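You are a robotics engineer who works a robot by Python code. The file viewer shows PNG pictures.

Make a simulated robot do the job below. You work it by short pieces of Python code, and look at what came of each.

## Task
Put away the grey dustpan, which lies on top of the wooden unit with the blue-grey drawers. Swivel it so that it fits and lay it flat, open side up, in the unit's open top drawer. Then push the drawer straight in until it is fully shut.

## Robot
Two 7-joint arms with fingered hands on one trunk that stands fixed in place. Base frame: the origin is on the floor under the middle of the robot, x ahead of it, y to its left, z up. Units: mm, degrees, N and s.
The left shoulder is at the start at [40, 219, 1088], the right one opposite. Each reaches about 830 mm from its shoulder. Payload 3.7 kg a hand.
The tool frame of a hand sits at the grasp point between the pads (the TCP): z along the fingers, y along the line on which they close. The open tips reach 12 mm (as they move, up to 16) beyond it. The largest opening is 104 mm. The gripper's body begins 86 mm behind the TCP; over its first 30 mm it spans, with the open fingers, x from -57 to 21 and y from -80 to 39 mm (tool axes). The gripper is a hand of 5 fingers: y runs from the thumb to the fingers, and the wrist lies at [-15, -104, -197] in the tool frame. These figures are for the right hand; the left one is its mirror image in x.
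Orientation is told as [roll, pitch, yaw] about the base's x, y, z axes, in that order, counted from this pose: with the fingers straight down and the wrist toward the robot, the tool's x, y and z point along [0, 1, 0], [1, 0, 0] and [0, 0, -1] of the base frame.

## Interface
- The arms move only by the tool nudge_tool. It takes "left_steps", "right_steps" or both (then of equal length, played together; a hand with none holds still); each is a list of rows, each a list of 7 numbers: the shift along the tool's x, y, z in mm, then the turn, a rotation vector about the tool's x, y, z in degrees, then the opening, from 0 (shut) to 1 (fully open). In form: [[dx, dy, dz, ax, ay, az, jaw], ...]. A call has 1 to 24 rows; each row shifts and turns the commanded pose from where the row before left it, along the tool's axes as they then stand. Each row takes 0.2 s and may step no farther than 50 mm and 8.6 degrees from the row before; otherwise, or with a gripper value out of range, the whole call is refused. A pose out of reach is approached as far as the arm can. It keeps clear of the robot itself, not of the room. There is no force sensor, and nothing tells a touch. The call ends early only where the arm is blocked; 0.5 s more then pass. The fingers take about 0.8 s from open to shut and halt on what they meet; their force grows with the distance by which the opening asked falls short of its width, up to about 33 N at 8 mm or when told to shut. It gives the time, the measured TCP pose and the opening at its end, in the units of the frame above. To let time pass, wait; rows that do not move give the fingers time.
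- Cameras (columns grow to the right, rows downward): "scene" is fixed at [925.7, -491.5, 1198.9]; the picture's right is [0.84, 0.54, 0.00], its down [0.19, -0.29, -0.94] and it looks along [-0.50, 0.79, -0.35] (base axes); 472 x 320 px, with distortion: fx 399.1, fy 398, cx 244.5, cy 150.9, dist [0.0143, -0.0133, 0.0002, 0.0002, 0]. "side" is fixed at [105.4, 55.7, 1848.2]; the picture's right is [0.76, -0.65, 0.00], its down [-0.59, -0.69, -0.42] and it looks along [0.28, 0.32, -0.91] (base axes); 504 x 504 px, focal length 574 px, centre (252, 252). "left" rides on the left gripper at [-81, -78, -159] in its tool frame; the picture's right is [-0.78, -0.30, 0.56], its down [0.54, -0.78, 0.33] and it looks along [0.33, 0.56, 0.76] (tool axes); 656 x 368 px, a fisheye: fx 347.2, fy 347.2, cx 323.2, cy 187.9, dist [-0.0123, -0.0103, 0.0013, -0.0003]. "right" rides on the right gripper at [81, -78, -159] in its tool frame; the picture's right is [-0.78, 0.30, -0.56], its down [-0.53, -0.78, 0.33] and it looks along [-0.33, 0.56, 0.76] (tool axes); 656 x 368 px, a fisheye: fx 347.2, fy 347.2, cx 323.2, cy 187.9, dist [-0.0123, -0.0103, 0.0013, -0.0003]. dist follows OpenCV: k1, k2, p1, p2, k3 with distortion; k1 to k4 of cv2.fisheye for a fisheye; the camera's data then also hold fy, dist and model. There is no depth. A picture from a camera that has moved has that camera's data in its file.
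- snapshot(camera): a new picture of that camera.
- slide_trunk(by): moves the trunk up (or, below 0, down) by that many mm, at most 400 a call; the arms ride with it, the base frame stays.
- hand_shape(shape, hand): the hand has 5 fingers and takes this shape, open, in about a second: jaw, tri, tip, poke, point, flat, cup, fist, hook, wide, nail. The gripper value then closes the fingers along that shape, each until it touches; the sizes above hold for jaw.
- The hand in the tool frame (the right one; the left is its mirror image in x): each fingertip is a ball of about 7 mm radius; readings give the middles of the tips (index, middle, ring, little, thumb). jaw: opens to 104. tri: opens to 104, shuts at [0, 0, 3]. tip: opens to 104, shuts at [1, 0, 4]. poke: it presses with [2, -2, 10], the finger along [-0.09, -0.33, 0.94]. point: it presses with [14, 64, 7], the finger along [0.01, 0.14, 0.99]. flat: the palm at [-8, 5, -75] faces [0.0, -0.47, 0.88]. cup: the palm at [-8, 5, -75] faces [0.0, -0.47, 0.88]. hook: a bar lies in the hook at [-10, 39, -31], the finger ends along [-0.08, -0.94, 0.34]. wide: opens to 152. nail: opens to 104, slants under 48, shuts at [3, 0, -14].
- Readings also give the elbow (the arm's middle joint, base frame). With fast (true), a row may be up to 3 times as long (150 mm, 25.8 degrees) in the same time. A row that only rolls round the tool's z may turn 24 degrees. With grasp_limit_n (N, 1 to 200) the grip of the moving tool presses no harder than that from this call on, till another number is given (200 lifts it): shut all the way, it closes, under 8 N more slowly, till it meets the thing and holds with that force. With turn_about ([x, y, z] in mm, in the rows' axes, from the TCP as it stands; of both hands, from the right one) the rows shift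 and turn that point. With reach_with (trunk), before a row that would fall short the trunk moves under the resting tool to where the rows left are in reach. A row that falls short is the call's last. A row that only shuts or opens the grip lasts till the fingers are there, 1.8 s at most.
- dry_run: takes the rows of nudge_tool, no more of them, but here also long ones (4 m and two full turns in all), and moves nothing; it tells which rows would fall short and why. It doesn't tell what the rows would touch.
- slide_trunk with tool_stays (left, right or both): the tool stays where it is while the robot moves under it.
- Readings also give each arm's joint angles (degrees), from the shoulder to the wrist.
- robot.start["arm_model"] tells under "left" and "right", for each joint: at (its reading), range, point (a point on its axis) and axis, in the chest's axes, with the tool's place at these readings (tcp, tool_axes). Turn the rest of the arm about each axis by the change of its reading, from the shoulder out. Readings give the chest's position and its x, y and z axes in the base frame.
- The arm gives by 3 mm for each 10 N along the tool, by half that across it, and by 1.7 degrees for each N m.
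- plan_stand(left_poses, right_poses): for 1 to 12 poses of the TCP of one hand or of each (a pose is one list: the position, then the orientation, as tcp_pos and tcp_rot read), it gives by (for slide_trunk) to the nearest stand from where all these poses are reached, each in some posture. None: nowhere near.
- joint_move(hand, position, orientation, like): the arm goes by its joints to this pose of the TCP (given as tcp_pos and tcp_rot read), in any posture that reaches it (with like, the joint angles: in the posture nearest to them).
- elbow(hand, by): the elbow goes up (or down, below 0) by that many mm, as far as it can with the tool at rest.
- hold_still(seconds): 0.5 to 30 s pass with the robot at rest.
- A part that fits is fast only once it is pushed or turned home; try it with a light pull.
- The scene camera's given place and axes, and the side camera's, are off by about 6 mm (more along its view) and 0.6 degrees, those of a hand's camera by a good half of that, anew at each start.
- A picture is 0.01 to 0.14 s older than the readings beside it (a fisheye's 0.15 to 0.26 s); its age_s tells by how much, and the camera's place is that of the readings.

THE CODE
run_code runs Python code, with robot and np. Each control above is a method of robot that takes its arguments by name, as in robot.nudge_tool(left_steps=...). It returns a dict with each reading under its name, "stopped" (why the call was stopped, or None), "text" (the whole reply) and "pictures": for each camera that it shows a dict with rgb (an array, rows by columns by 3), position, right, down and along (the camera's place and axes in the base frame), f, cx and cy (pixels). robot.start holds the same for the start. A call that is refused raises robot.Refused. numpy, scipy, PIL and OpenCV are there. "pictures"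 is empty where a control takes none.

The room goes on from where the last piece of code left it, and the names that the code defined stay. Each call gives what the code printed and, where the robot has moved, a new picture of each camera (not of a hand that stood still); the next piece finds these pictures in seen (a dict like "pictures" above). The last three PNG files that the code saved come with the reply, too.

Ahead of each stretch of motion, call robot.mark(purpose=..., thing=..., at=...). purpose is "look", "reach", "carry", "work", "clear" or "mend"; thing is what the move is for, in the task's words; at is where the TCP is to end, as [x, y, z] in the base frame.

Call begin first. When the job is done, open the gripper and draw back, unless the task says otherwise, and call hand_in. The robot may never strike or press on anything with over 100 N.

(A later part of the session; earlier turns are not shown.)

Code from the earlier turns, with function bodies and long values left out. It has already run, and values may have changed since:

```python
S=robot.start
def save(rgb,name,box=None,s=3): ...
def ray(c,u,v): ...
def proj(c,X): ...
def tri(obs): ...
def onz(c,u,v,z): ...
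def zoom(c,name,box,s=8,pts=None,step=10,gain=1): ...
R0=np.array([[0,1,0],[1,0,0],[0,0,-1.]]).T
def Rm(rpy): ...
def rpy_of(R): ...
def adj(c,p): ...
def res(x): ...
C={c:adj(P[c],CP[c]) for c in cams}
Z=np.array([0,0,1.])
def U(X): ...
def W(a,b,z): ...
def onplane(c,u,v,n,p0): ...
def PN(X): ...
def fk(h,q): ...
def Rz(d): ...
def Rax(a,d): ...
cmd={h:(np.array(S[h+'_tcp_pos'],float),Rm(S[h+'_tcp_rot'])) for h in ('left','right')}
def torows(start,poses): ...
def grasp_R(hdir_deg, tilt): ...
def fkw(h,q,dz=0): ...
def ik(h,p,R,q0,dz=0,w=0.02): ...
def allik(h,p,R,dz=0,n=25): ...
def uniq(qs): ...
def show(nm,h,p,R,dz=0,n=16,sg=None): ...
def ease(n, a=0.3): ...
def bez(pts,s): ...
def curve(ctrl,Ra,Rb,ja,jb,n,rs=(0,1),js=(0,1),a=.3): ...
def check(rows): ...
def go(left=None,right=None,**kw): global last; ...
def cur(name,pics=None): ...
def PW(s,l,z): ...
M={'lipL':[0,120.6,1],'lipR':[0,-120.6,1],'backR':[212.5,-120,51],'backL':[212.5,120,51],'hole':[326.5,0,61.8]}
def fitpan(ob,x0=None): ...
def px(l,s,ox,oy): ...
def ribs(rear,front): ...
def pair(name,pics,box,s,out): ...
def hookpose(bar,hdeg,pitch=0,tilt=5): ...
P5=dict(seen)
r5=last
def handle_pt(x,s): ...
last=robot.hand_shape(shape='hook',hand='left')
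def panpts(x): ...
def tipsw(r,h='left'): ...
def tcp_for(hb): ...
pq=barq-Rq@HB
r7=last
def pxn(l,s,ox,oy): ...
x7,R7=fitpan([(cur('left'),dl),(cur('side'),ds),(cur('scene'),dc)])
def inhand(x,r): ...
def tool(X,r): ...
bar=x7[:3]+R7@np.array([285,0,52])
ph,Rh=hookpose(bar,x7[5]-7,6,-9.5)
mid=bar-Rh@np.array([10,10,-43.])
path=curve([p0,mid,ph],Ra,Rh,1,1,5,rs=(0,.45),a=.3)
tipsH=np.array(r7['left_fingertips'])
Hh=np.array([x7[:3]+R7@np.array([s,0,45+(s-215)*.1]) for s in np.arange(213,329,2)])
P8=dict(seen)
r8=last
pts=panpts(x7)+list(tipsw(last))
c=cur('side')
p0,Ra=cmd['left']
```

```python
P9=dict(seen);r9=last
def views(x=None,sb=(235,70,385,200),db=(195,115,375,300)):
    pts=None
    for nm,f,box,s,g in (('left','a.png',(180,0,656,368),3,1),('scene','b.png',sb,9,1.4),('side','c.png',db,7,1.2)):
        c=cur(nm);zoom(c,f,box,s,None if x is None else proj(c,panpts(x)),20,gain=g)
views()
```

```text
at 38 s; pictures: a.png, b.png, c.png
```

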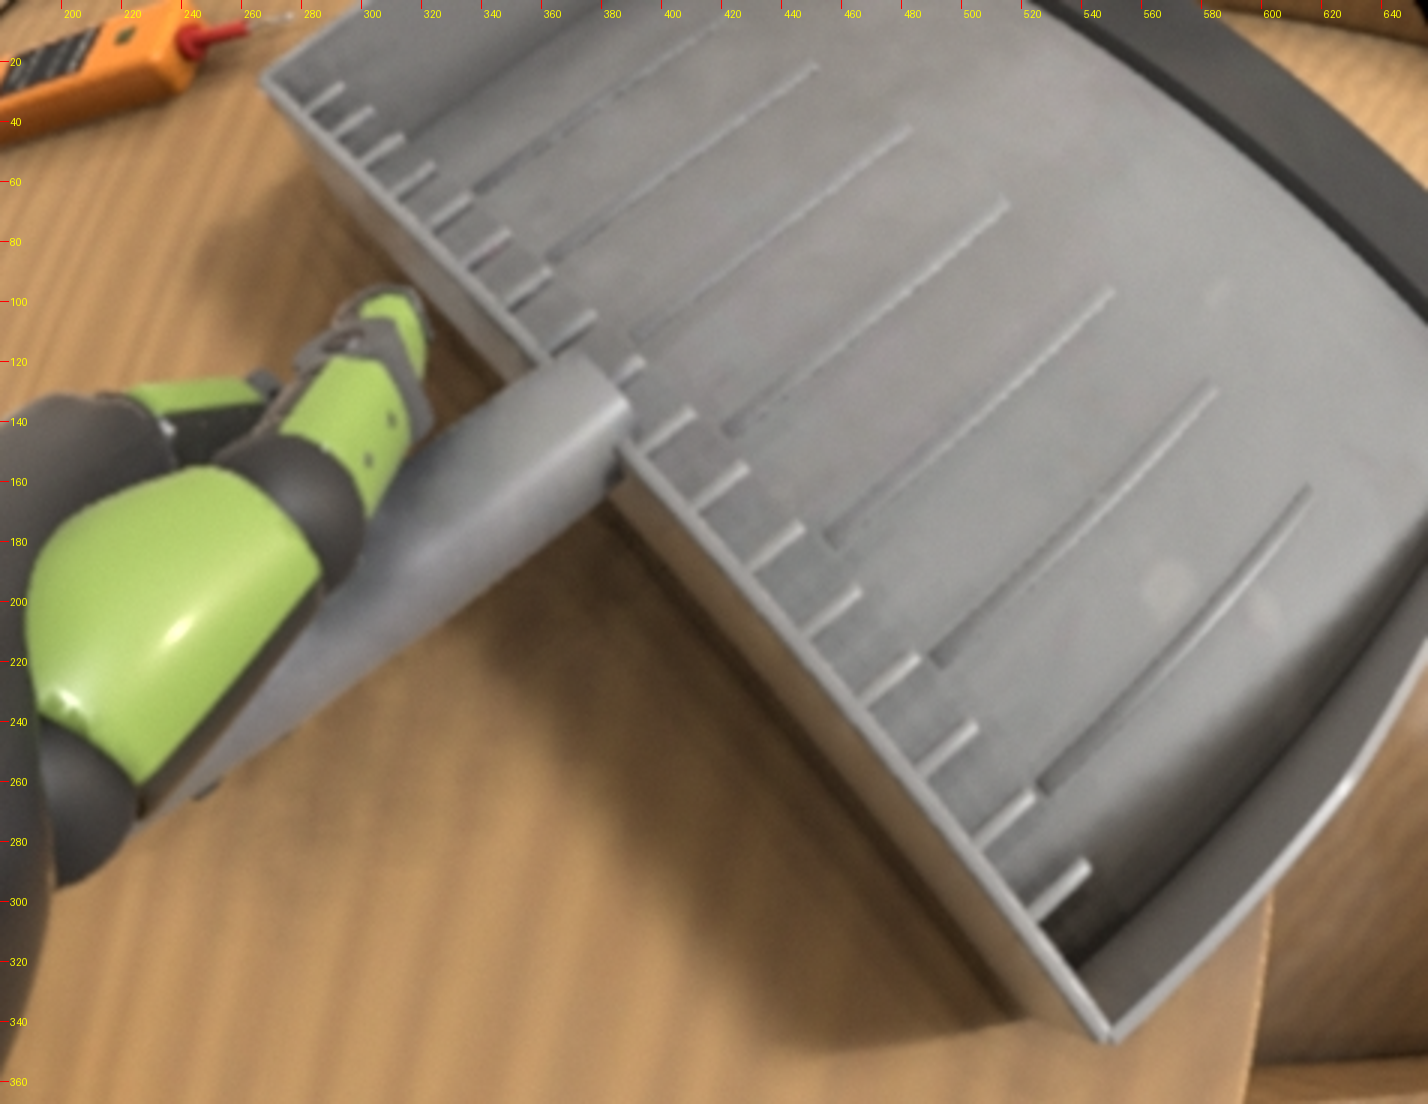

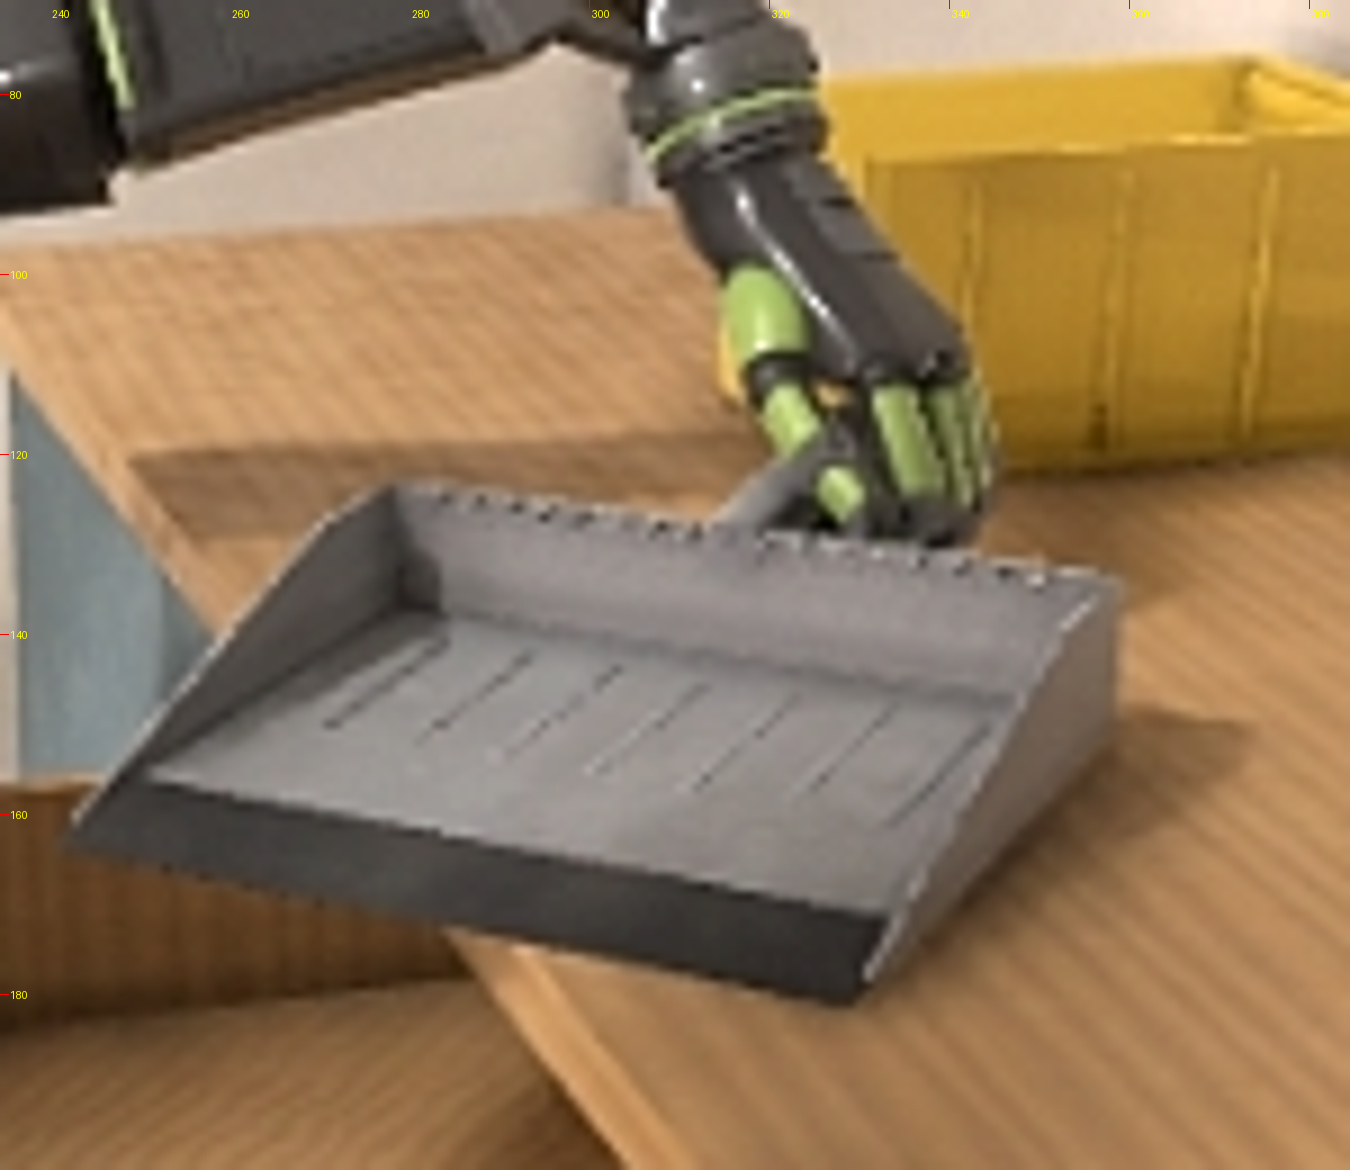

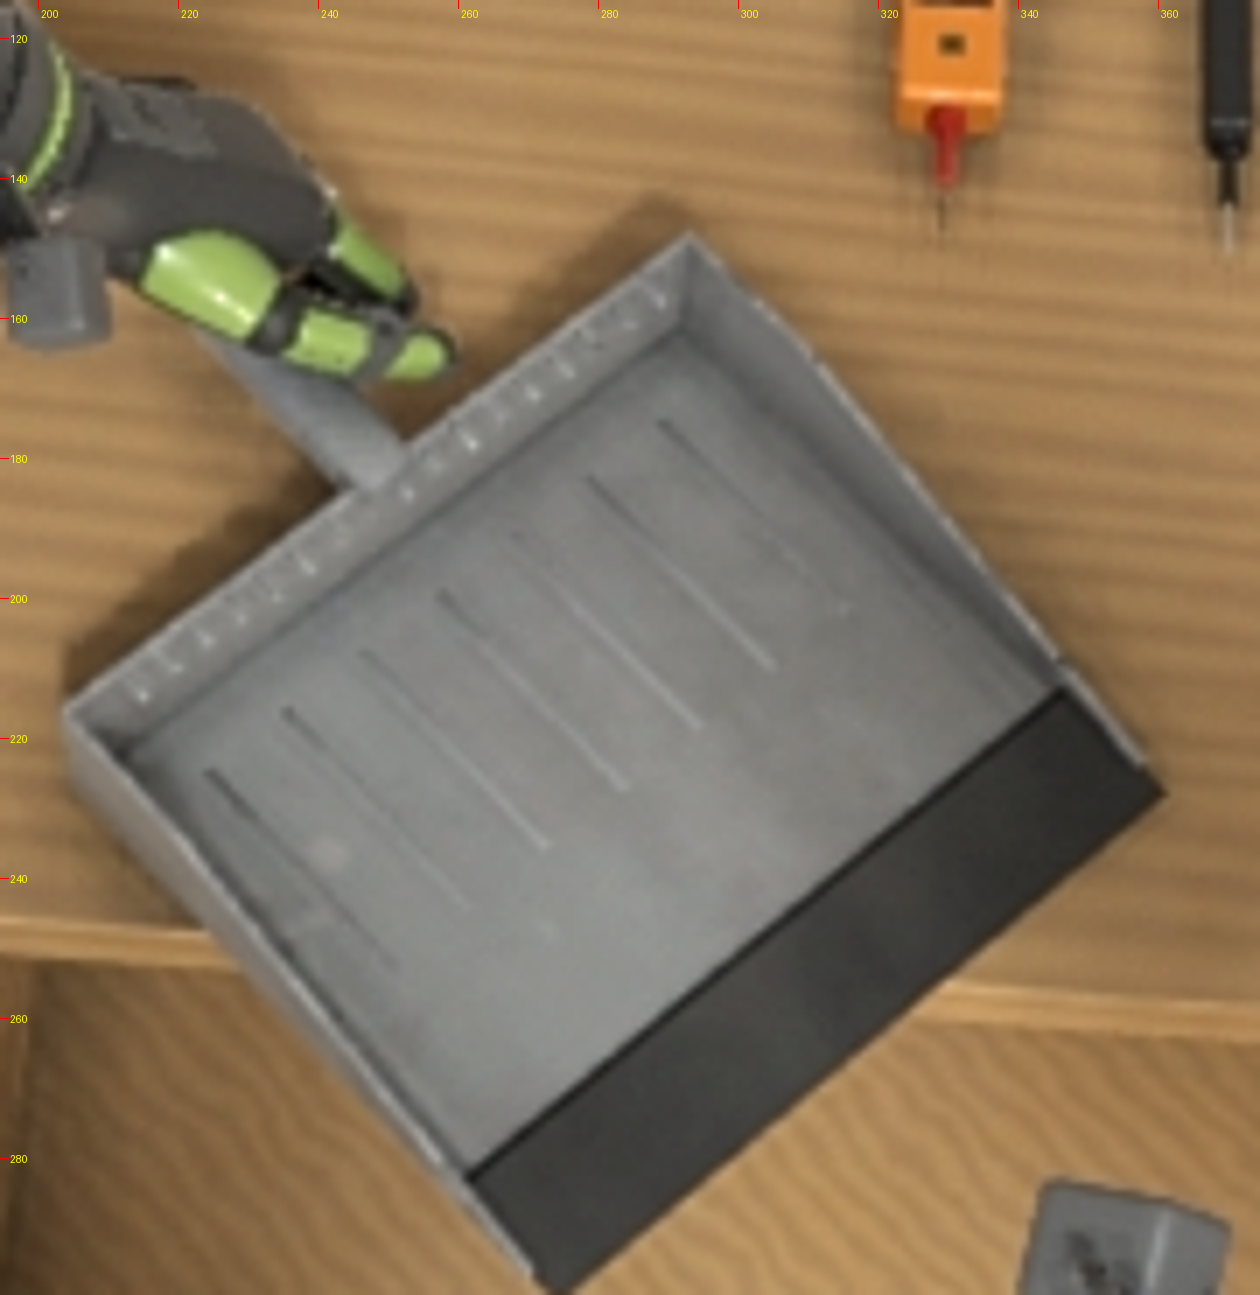

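```python
dl=ribs(pxn([None,None,(631,339),(726,433),(828,543),(935,664),None],3,180,0),pxn([None,(818,64),(911,128),(1008,202),(1112,290),(1214,387),(1309,486)],3,180,0))
dl['backR'],dl['backL']=px([(260,80),(1108,1043)],3,180,0)
ds=dict(zip(('lipR','backR','backL'),px([(1169,793),(691,230),(60,710)],7,195,115)))
dc=dict(zip(('lipL','lipR','backR','backL'),px([(62,842),(850,1008),(1122,578),(391,485)],9,235,70)))
x9,R9=fitpan([(cur('left'),dl),(cur('side'),ds),(cur('scene'),dc)])
inhand(x9,r9)
```

```text
pose [503.6 312.5 802.7  -1.7   0.2  89.9] rms 1.11
   lipL [ 321.8 -107.4  800. ]
   lipR [150.3  62.  807.3]
   backL [471.9  43.3 849.1]
   backR [301.3 211.9 856.3]
   hole [467.  208.5 863. ]
tips in pan [[269.0, -7.0, 34.0], [288.0, -3.0, 37.0], [306.0, -2.0, 39.0], [325.0, -6.0, 44.0], [235.0, -34.0, 55.0]]
handle axis in tool [[-62.9, 23.0, -25.3], [-39.0, 17.8, -31.2], [-15.2, 12.6, -37.1], [3.9, 8.5, -41.9], [23.0, 4.3, -46.6], [42.1, 0.1, -51.4]]
at 38 s; pictures: none, as the robot has not moved
```

```python
p0,Ra=cmd['left']
robot.mark(purpose='carry',thing='grey dustpan',at=[float(x) for x in pq])
go(left=curve([p0,p0+40*Z],Ra,Ra,0,0,5,a=.45))
```

```text
t: 40.0
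left_tcp_pos: [487.4, 588.7, 854.6]
left_tcp_rot: [-9.5, 5.8, -11.4]
left_opening: 13.8
left_shape: hook
left_fingertips: [[-7.9, 8.2, -36.1], [9.9, 5.6, -41.8], [27.3, 3.0, -42.9], [45.3, 3.0, -47.0], [-38.4, 52.2, -42.8]]
left_joint angles: [47.2, 55.3, 1.0, 50.1, 62.8, -90.9, -37.4]
left_elbow: [185.2, 480.6, 981.4]
right_tcp_pos: [421.9, 60.8, 1076.9]
right_tcp_rot: [-0.1, 0.2, 0.0]
right_opening: 103.5
right_shape: jaw
right_fingertips: [[6.4, 57.8, 3.0], [-11.4, 58.5, 3.8], [-27.8, 59.1, 0.6], [-43.0, 56.8, -19.2], [-0.5, -59.2, 2.5]]
right_joint angles: [113.7, 8.1, -78.6, 99.6, -101.6, 101.3, -90.9]
right_elbow: [327.6, -242.0, 1218.9]
left joints allow a turn about the tool's z of: [20.0, -140.0]
trunk travel left (down, up): [-325.0, 146.0]
chest position: [2.0, 2.1, 1088.1]
chest axes: [[1.0, 0.0, -0.0017], [0.0, 1.0, -0.0026], [0.0017, 0.0026, 1.0]]
left err [-0.2 -0.3  1.3] [ 0.  -0.1  0.1]
at 40 s; pictures: scene, left, side
```

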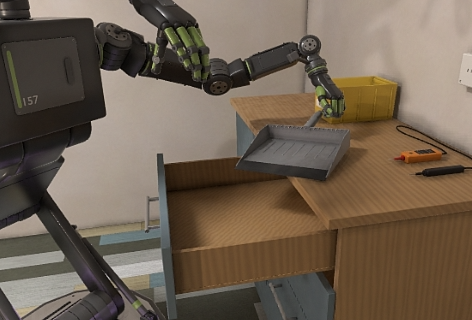

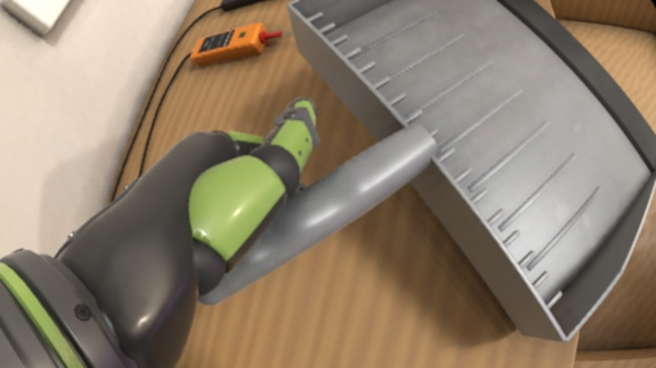

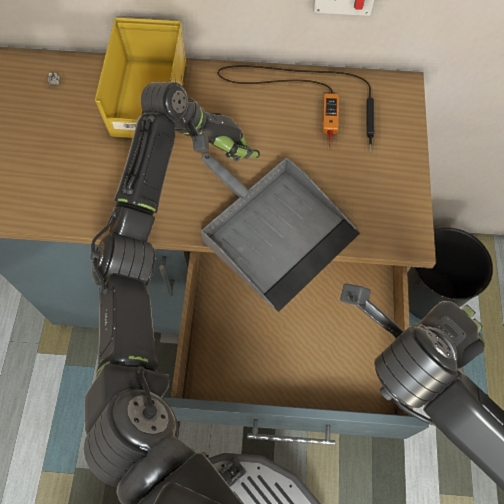

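```python
P10=dict(seen);r10=last
views(None,(225,60,375,190),(190,130,370,315))
```

```text
at 40 s; pictures: a.png, b.png, c.png
```

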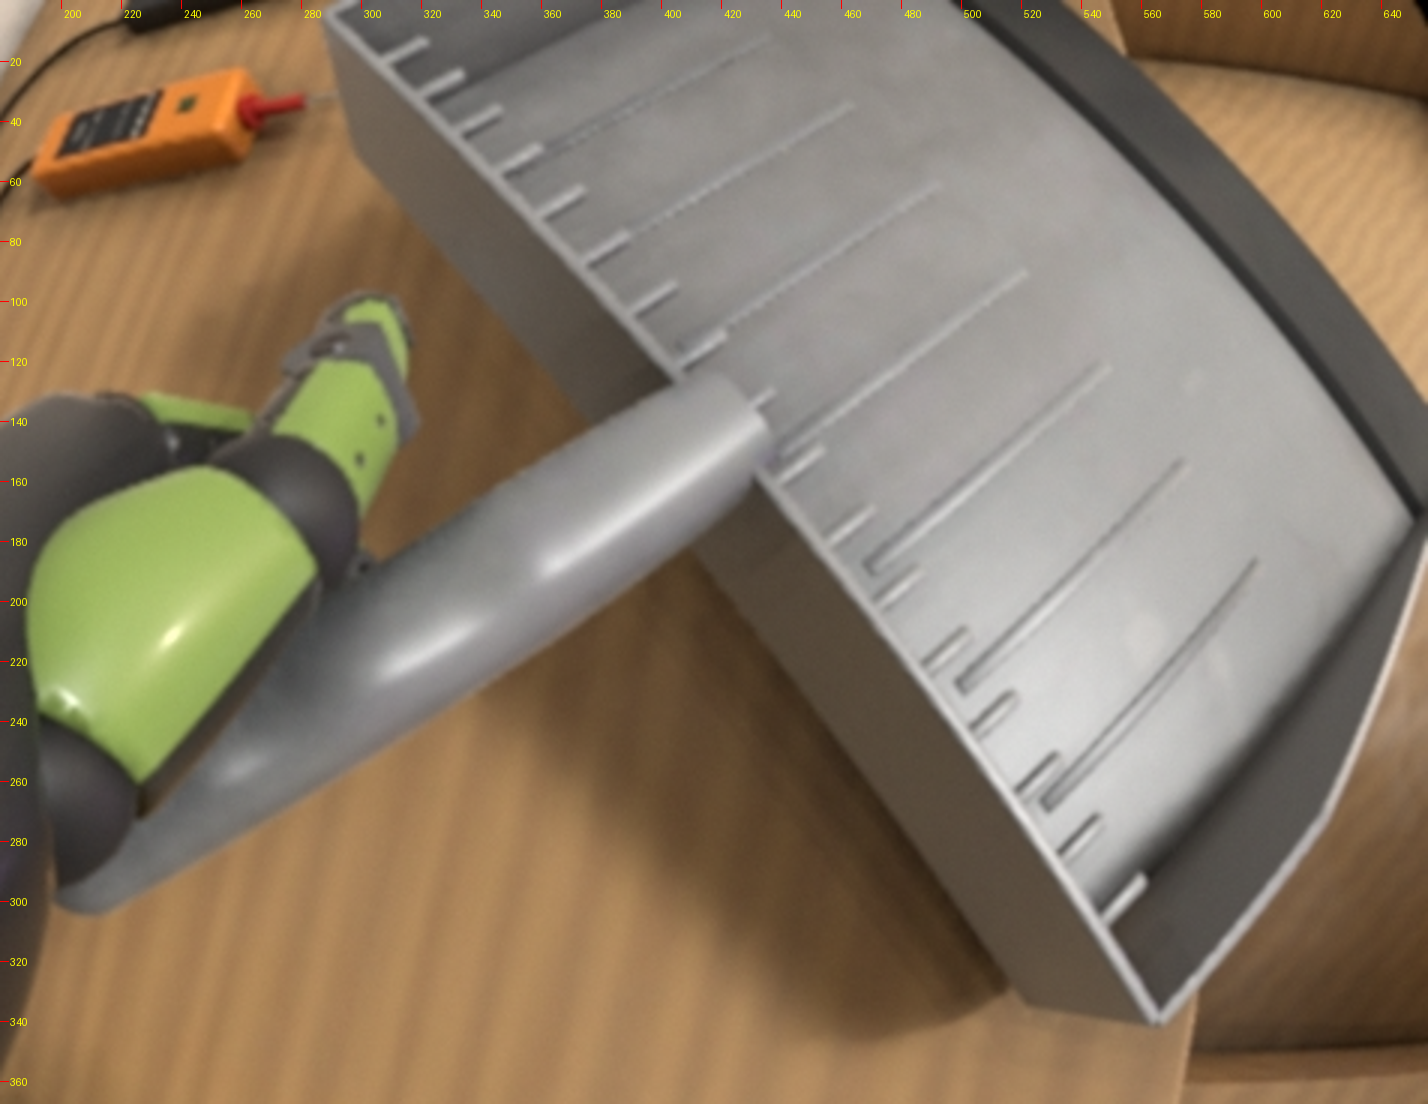

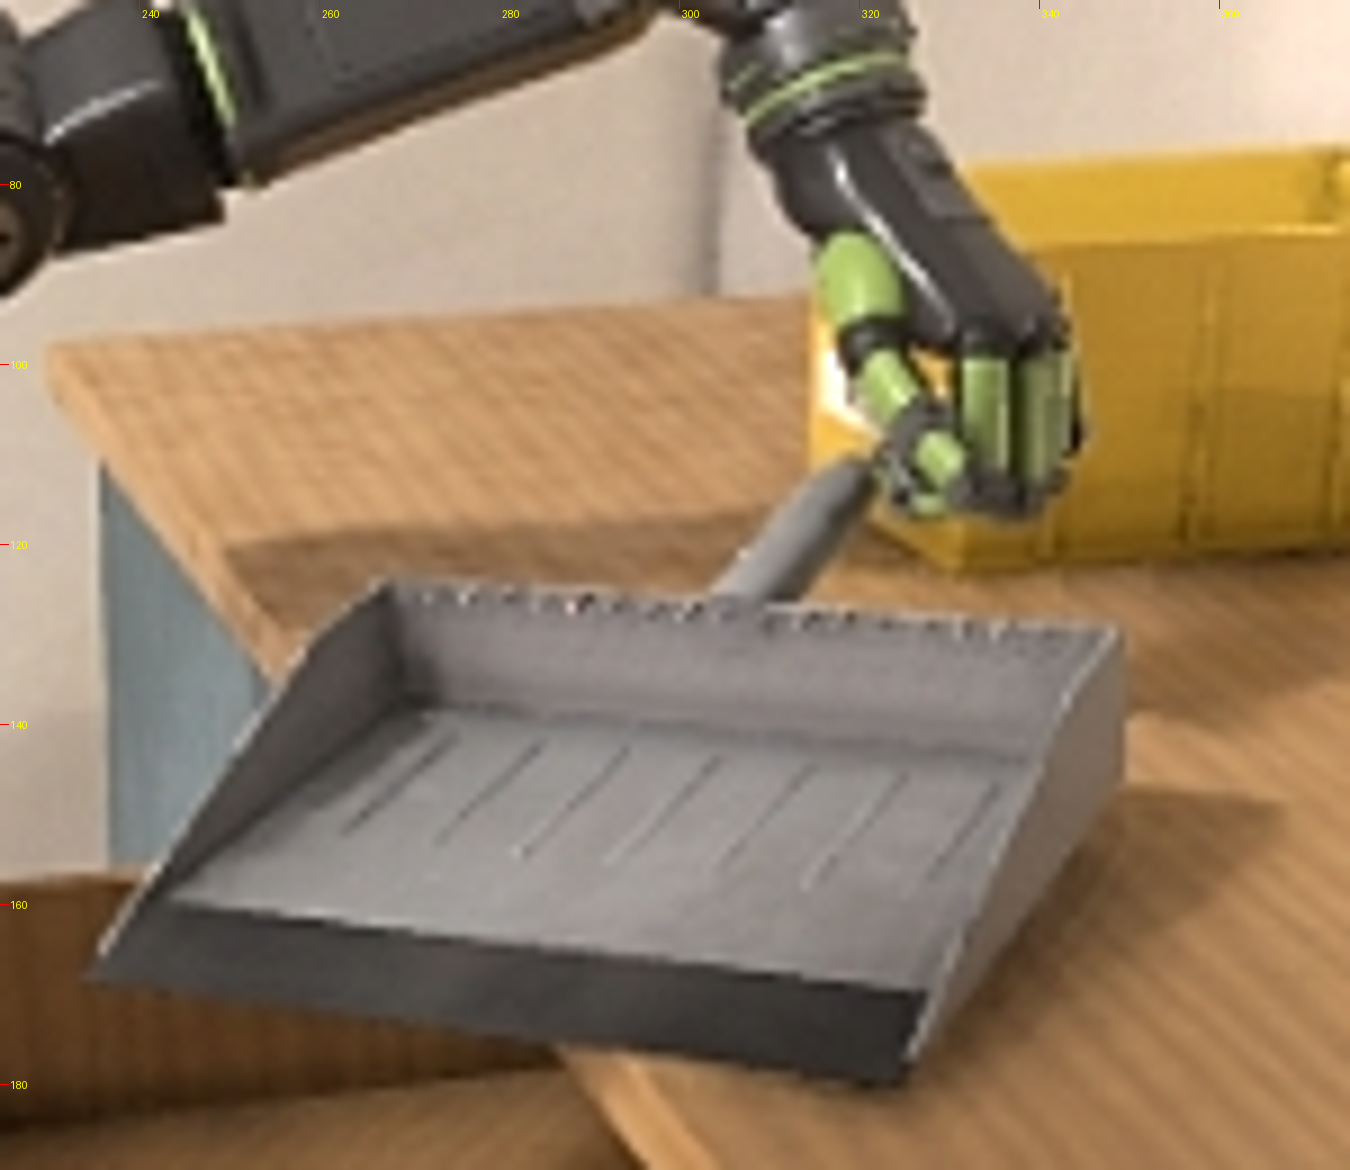

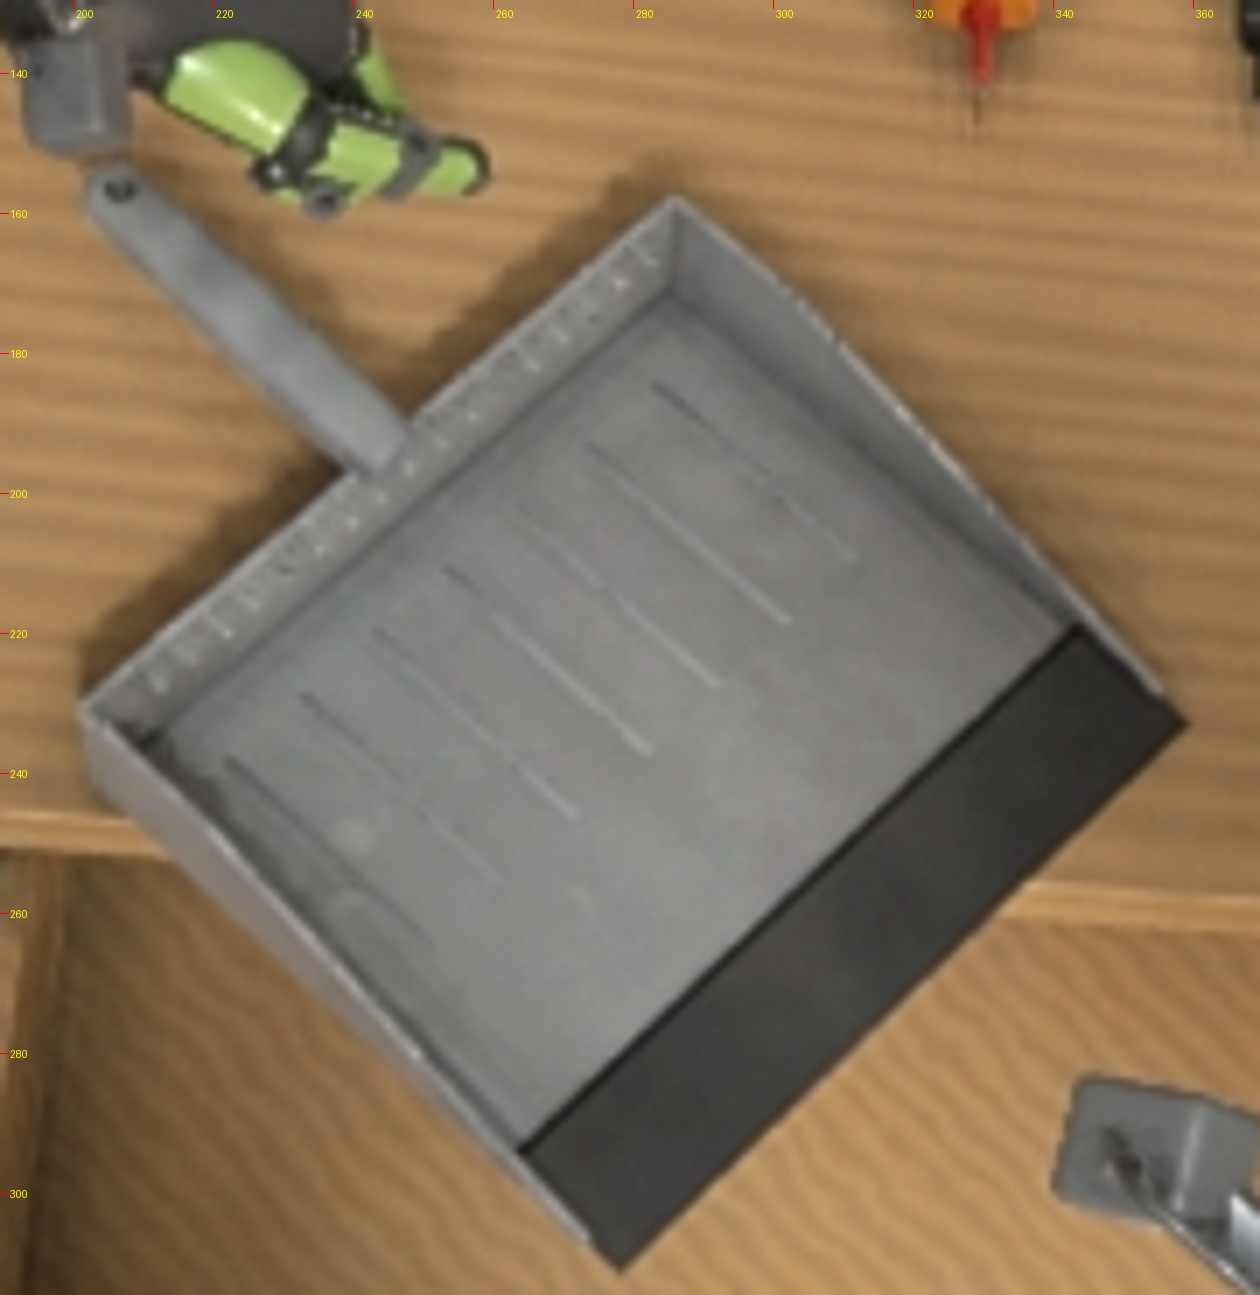

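```python
def snaps(names=('left','side','scene')):
    global last
    out={}
    for k in names:
        last=robot.snapshot(camera=k);out[k]=last['pictures'][k]
    return out
P11=snaps();print(last['text'])
def views(pics,x=None,sb=(235,70,385,200),db=(195,115,375,300)):
    for nm,f,box,s,g in (('left','a.png',(180,0,656,368),3,1),('scene','b.png',sb,9,1.4),('side','c.png',db,7,1.2)):
        c=cur(nm,pics);zoom(c,f,box,s,None if x is None else proj(c,panpts(x)),20,gain=g)
views(P11,None,(225,60,375,190),(190,135,370,320))
```

```text
taken
at 43 s; pictures: a.png, b.png, c.png
```

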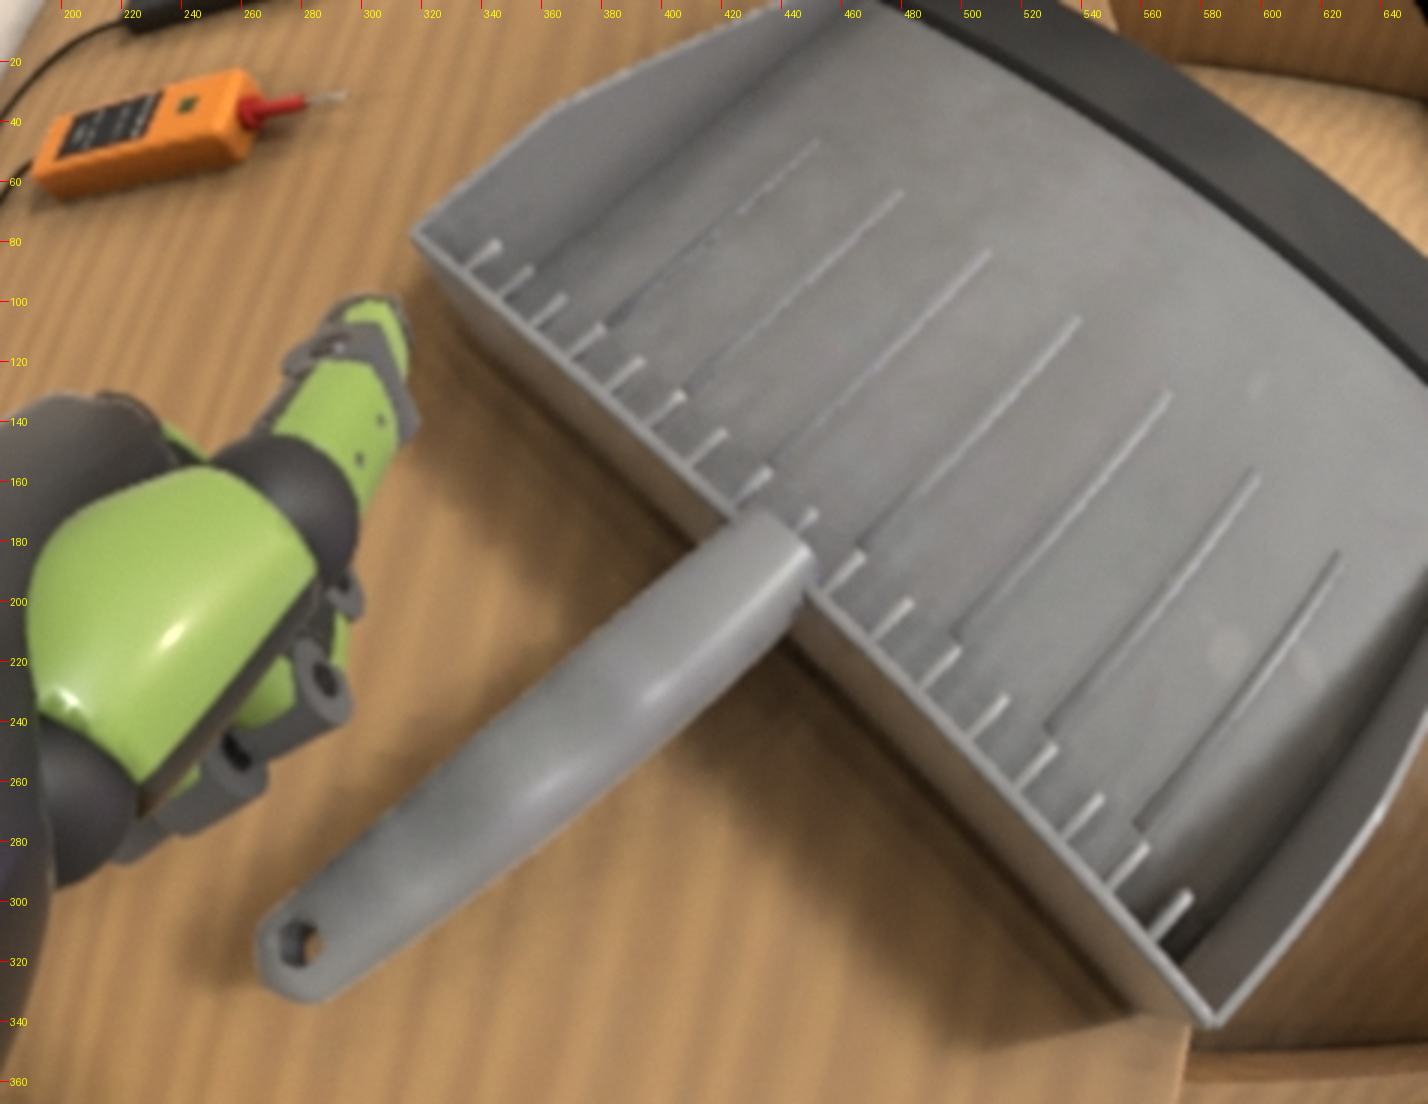

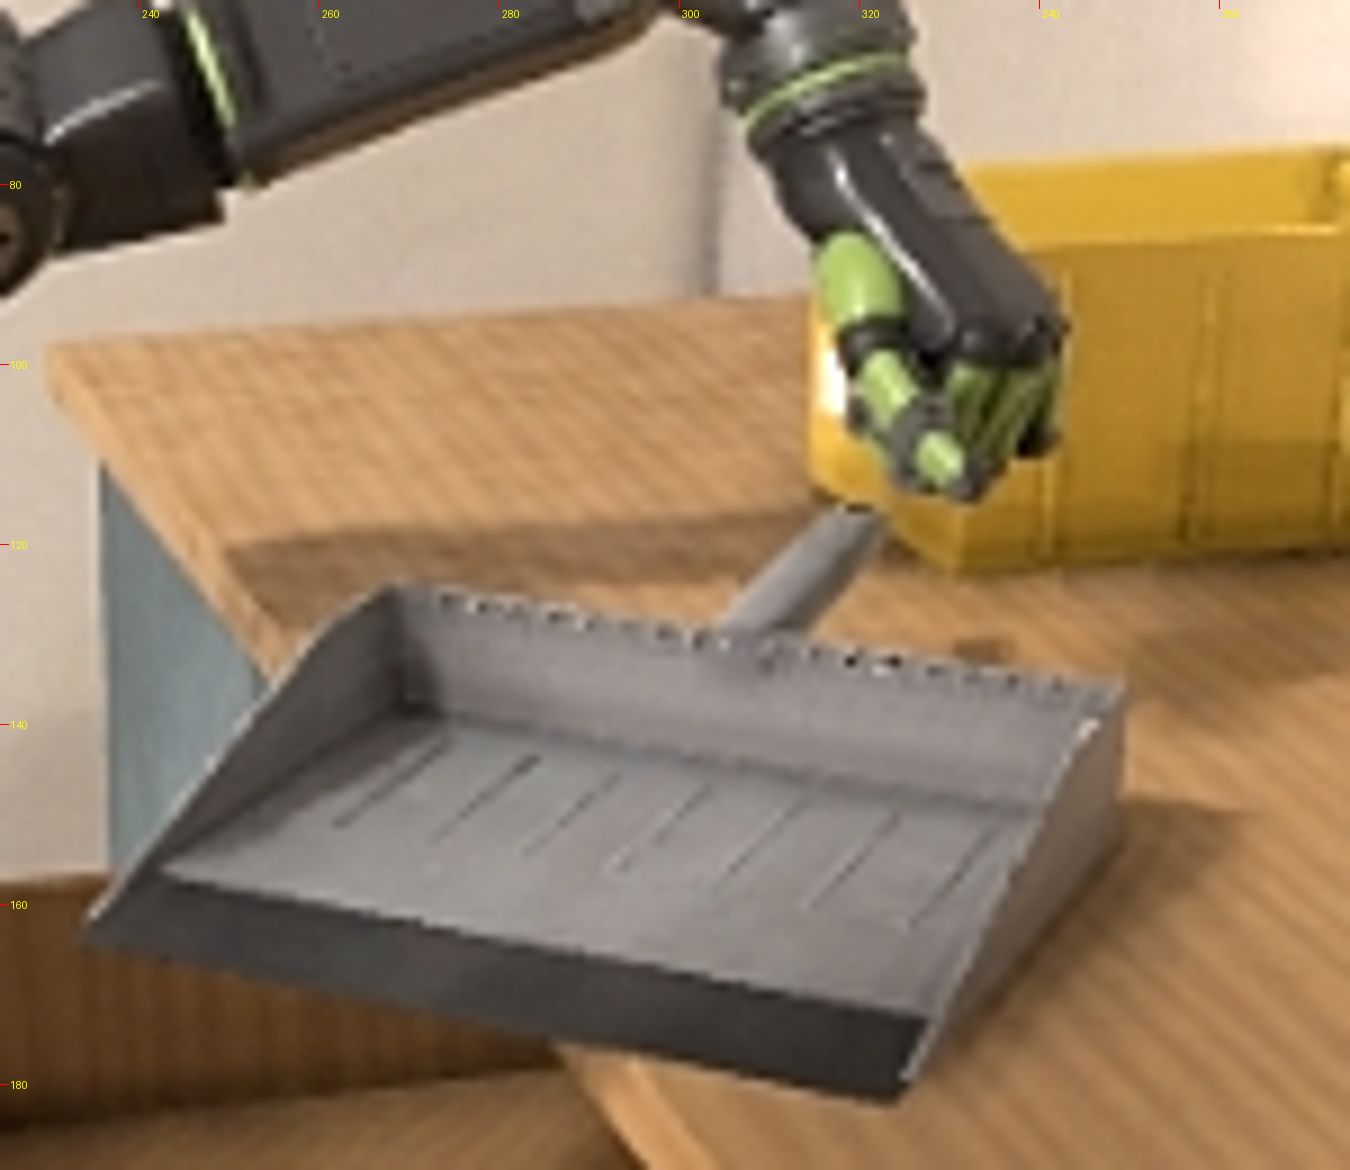

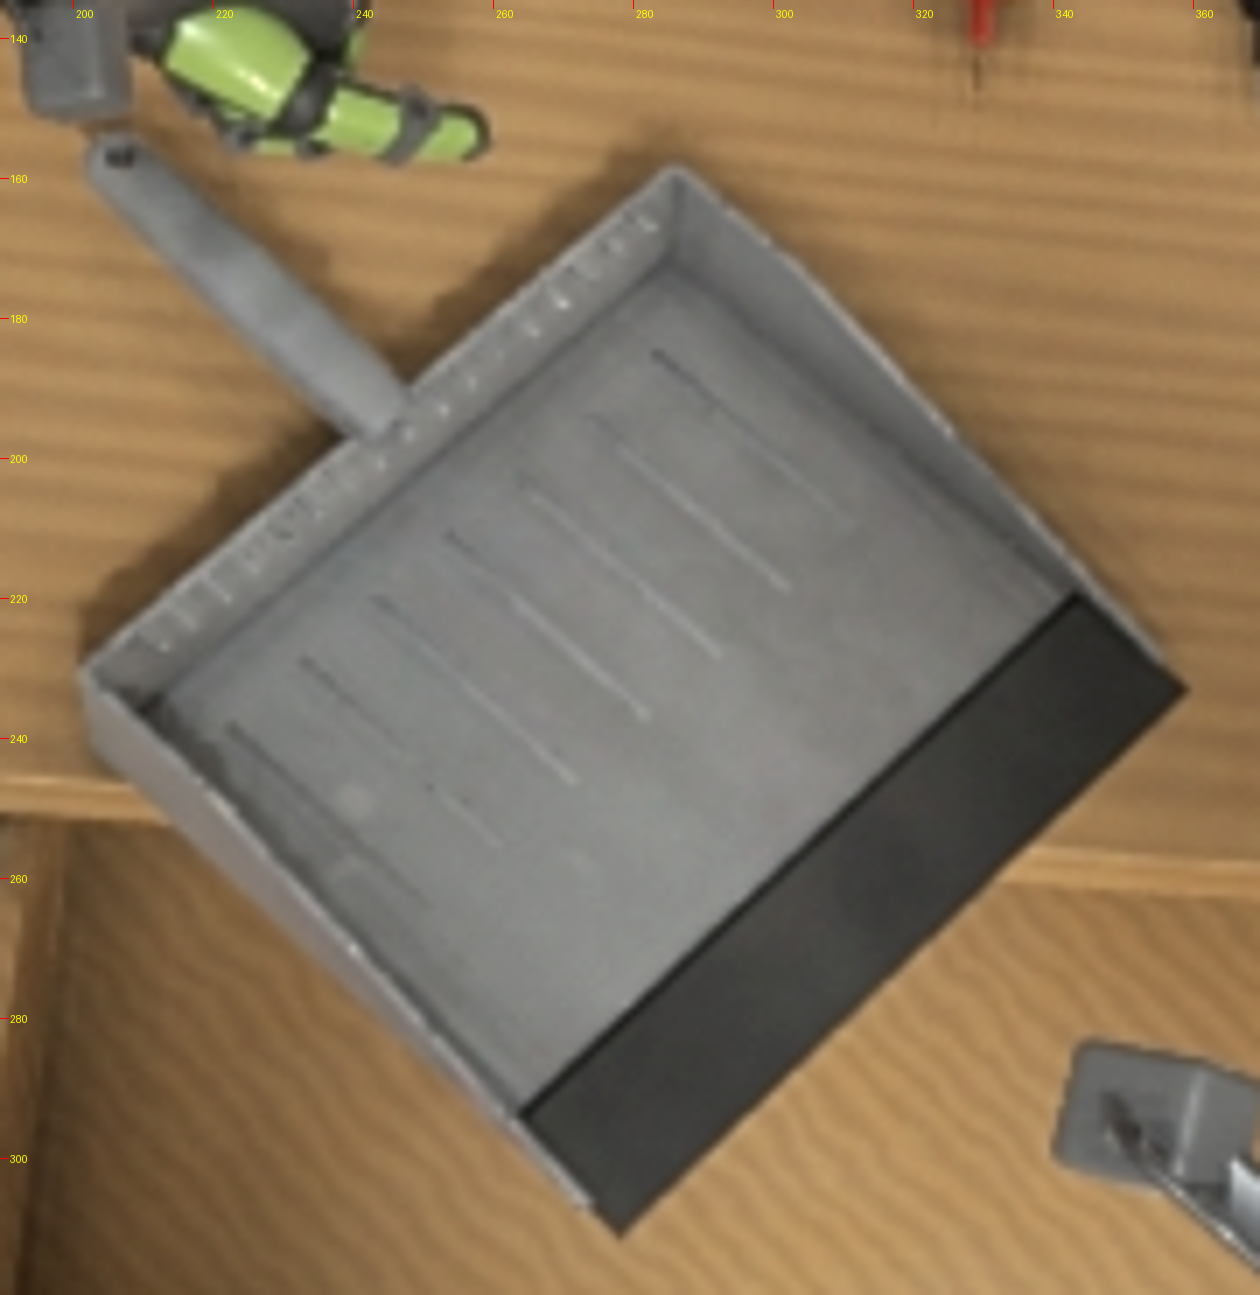

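```python
dl=ribs([None]*7,pxn([(818,142),(903,191),(990,251),(1079,317),(1169,393),(1258,473),(1339,552)],3,180,0))
dl['backR'],dl['backL'],dl['hole']=px([(410,233),(1215,1029),(298,944)],3,180,0)
ds=dict(zip(('lipL','lipR','backR','backL','hole'),px([(619,1241),(1190,689),(676,161),(77,676),(120,156)],7,190,135)))
dc=dict(zip(('lipL','lipR','backR','backL','hole'),px([(80,938),(897,1106),(1127,680),(391,582),(858,511)],9,225,60)))
ob11=[(cur('left',P11),dl),(cur('side',P11),ds),(cur('scene',P11),dc)]
x11,R11=fitpan(ob11);fitpan(ob11[1:])
for c,d in ob11: print({k:(proj(c,x11[:3]+R11@np.array(M[k]))[0]-uv).round(1).tolist() for k,uv in d.items()})
print('COM approx',U(x11[:3]+R11@[140,0,10]))
for nm,l,sc in (('idxPIP',(262,525),(925,470)),('idxDIP',(348,615),(908,535)),('thIP',(388,852),(778,478)),('thMCP',(285,905),(752,375))):
    X,e=tri([(cur('left',P5),*px([l],3,200,0)[0]),(cur('scene',P5),*px([sc],9,235,70)[0])]);print('jaw',nm,tool(X,r5),e)
X,e=tri([(cur('left',P8),*px([(262,380)],3,180,0)[0]),(cur('scene',P8),*px([(710,693)],22,305,95)[0])]);print('hook idxPIP',tool(X,r8),e)
# right hand in the scene picture, with a grid of its tool plane x=-45 (little finger side)
Tr=np.array(S['right_tcp_pos']);Rr=Rm(S['right_tcp_rot'])
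for nm,uv,xx in (('littleMCP',(165,25),-45),('littlePIP',(173.5,47.5),-47),('littleDIP',(180,58.5),-46),('ringPIP',(189,51),-30),('palm edge',(158,27),-50),('palm edge',(148,20),-48),('palm edge',(140,13),-45)):
    X=onplane(C['scene'],*uv,Rr[:,0],Tr+xx*Rr[:,0]);print(nm,Rr.T@(X-Tr))
```

```text
pose [495.6 299.4 802.9   0.1   1.2  94. ] rms 0.95
   lipL [ 312.2 -128.2  804.2]
   lipR [152.9  53.  803.6]
   backL [472.   13.2 849.8]
   backR [313.6 193.5 849.3]
   hole [478.6 178.8 858.1]
pose [495.4 299.7 799.5  -0.5   0.1  94.3] rms 0.45
   lipL [ 312.  -128.6  799.4]
   lipR [153.8  53.5 801.5]
   backL [472.4  10.9 849. ]
   backR [315.  192.1 851.1]
   hole [479.8 176.2 860.6]
{'f0': [0.1, -0.7], 'f1': [-1.2, 0.0], 'f2': [-1.2, -0.1], 'f3': [-0.9, 0.6], 'f4': [-0.3, 0.3], 'f5': [0.1, 0.8], 'f6': [1.2, 2.5], 'backR': [1.7, -1.5], 'backL': [0.7, -0.9], 'hole': [0.4, 1.3]}
{'lipL': [0.1, -1.4], 'lipR': [0.4, -0.4], 'backR': [0.4, 0.5], 'backL': [1.5, -1.8], 'hole': [0.6, -0.1]}
{'lipL': [-0.3, -1.2], 'lipR': [-0.4, -1.1], 'backR': [0.1, 0.8], 'backL': [1.3, -0.2], 'hole': [1.0, 0.5]}
COM approx [337.8  54.9 810.1]
jaw idxPIP [-12.4  33.2 -34.4] [1.5, 1.5]
jaw idxDIP [-9.8 25.  -9.8] [2.0, 2.0]
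jaw thIP [ -7.4 -24.  -18.1] [0.8, 0.8]
jaw thMCP [ -6.1 -35.2 -49.5] [1.8, 1.8]
hook idxPIP [-20.2  57.7 -46. ] [0.4, 0.4]
littleMCP [-45.   13.8 -82.4]
littlePIP [-47.   30.8 -47.6]
littleDIP [-46.   42.5 -30.6]
ringPIP [-30.   49.1 -41.4]
palm edge [-50.    2.6 -79.2]
palm edge [-48.  -20.9 -89.5]
palm edge [ -45.   -41.3 -100.2]
at 43 s; pictures: none, as the robot has not moved
```

```python
GJ=np.array([0,0,-11.])  # where the handle's axis crosses the tool's x=0 plane
def jawpose(g,hdeg,tilt=-40,roll=0):
    R=Rz(hdeg-90)@Rax([0,1,0],roll)@R0@Rax([0,1,0],tilt)
    return g-R@GJ,R
xh=x11.copy();xh[5]=94.2
g=handle_pt(xh,241)
for roll in (0,8):
    p,R=jawpose(g,94.2,-40,roll);print('roll',roll,U(p),'wrist',U(p+R@[15,-104,-197]),R[:,1])
for dz in (0,90):
  for nm,gg,hdeg in (('grasp',g,94.2),('over',W(325,-145,875),135.3),('place',W(325,-151,703),135.3)):
    p,R=jawpose(gg,hdeg,-40,8);show(nm,'left',p,R,dz,n=12,sg=-1)
```

```text
roll 0 [408.8 116.2 839.2] wrist [581.3 128.6 980.4] [1.  0.1 0. ]
roll 8 [409.6 115.3 839.3] wrist [568.4 143.3 993.6] [ 1.   0.1 -0.1]
grasp left [477. 533. 839.] [-40.   8.   4.] dz 0
   [  45.   39.   41.   50.   40. -106.  -21.] [221. 428. 932.] [384. 664. 994.]
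   [  40.   44.   29.   50.   57. -100.  -16.] [195. 448. 932.] [384. 664. 994.]
   [ 35.  53.  11.  50.  79. -91. -12.] [163. 477. 948.] [384. 664. 994.]
   [ 47.  72. -45.  50. 124. -70. -16.] [ 132.  517. 1024.] [384. 664. 994.]
over left [359. 282. 867.] [-40.   8.  45.] dz 0
place left [354. 278. 695.] [-40.   8.  45.] dz 0
   [-17. -16.  33. 128.  24. -68.  23.] [-32. 143. 789.] [197. 316. 849.]
   [-30.  16.  12. 128.  20. -54.  62.] [-94. 312. 816.] [197. 316. 849.]
   [-32.  29.   6. 128.  14. -49.  80.] [-90. 377. 845.] [197. 316. 849.]
   [165. 108. 145. 128. -11. -48. 144.] [ 27. 517. 978.] [197. 316. 849.]
   [ 22.  78. -78. 128. -16. -50. 160.] [  75.  526. 1014.] [197. 316. 849.]
   [  54.   78. -113.  128.  -19.  -53.  168.] [ 105.  526. 1033.] [197. 316. 849.]
grasp left [477. 533. 839.] [-40.   8.   4.] dz 90
   [ 40.  40.  37.  37.  47. -93. -30.] [ 204.  433. 1010.] [384. 664. 994.]
   [ 43.  37.  47.  37.  35. -95. -33.] [ 218.  423. 1011.] [384. 664. 994.]
   [ 55.  32.  75.  37.  -1. -99. -44.] [ 255.  404. 1034.] [384. 664. 994.]
   [ 35.  55. -11.  37.  98. -76. -25.] [ 161.  479. 1040.] [384. 664. 994.]
   [ 60.  31.  87.  37. -17. -98. -50.] [ 268.  401. 1051.] [384. 664. 994.]
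   [ 40.  62. -38.  37. 120. -70. -27.] [ 157.  493. 1067.] [384. 664. 994.]
   [ 67.  32. 101.  37. -35. -95. -55.] [ 277.  403. 1073.] [384. 664. 994.]
   [ 84.  41. 145.  37. -88. -80. -63.] [ 270.  435. 1137.] [384. 664. 994.]
over left [359. 282. 867.] [-40.   8.  45.] dz 90
   [ 35.  89. -79. 140.  -1. -51. 152.] [  59.  536. 1159.] [ 201.  320. 1021.]
   [ 93. -21. 138. 140. -18. -92. -76.] [ 341.  118. 1182.] [ 201.  320. 1021.]
   [ -56.  132.   -8.  140.  -20.  -60. -154.] [ 224.  458. 1279.] [ 201.  320. 1021.]
   [ -59.  145.  -13.  140.  -23.  -66. -139.] [ 271.  405. 1293.] [ 201.  320. 1021.]
place left [354. 278. 695.] [-40.   8.  45.] dz 90
   [-14. -21.  40. 111.  30. -56.   6.] [-17. 118. 883.] [197. 316. 849.]
   [-28.   8.  13. 111.  23. -40.  48.] [-89. 266. 892.] [197. 316. 849.]
   [-30.  27.  -2. 111.   8. -34.  81.] [-83. 362. 923.] [197. 316. 849.]
   [ -6.  63. -51. 111. -24. -41. 153.] [  37.  494. 1019.] [197. 316. 849.]
   [ 65. -21. 140. 111.   4. -84. -75.] [ 305.  118. 1037.] [197. 316. 849.]
   [  59.   62. -132.  111.  -30.  -56. -170.] [ 173.  492. 1083.] [197. 316. 849.]
at 43 s; pictures: none, as the robot has not moved
```

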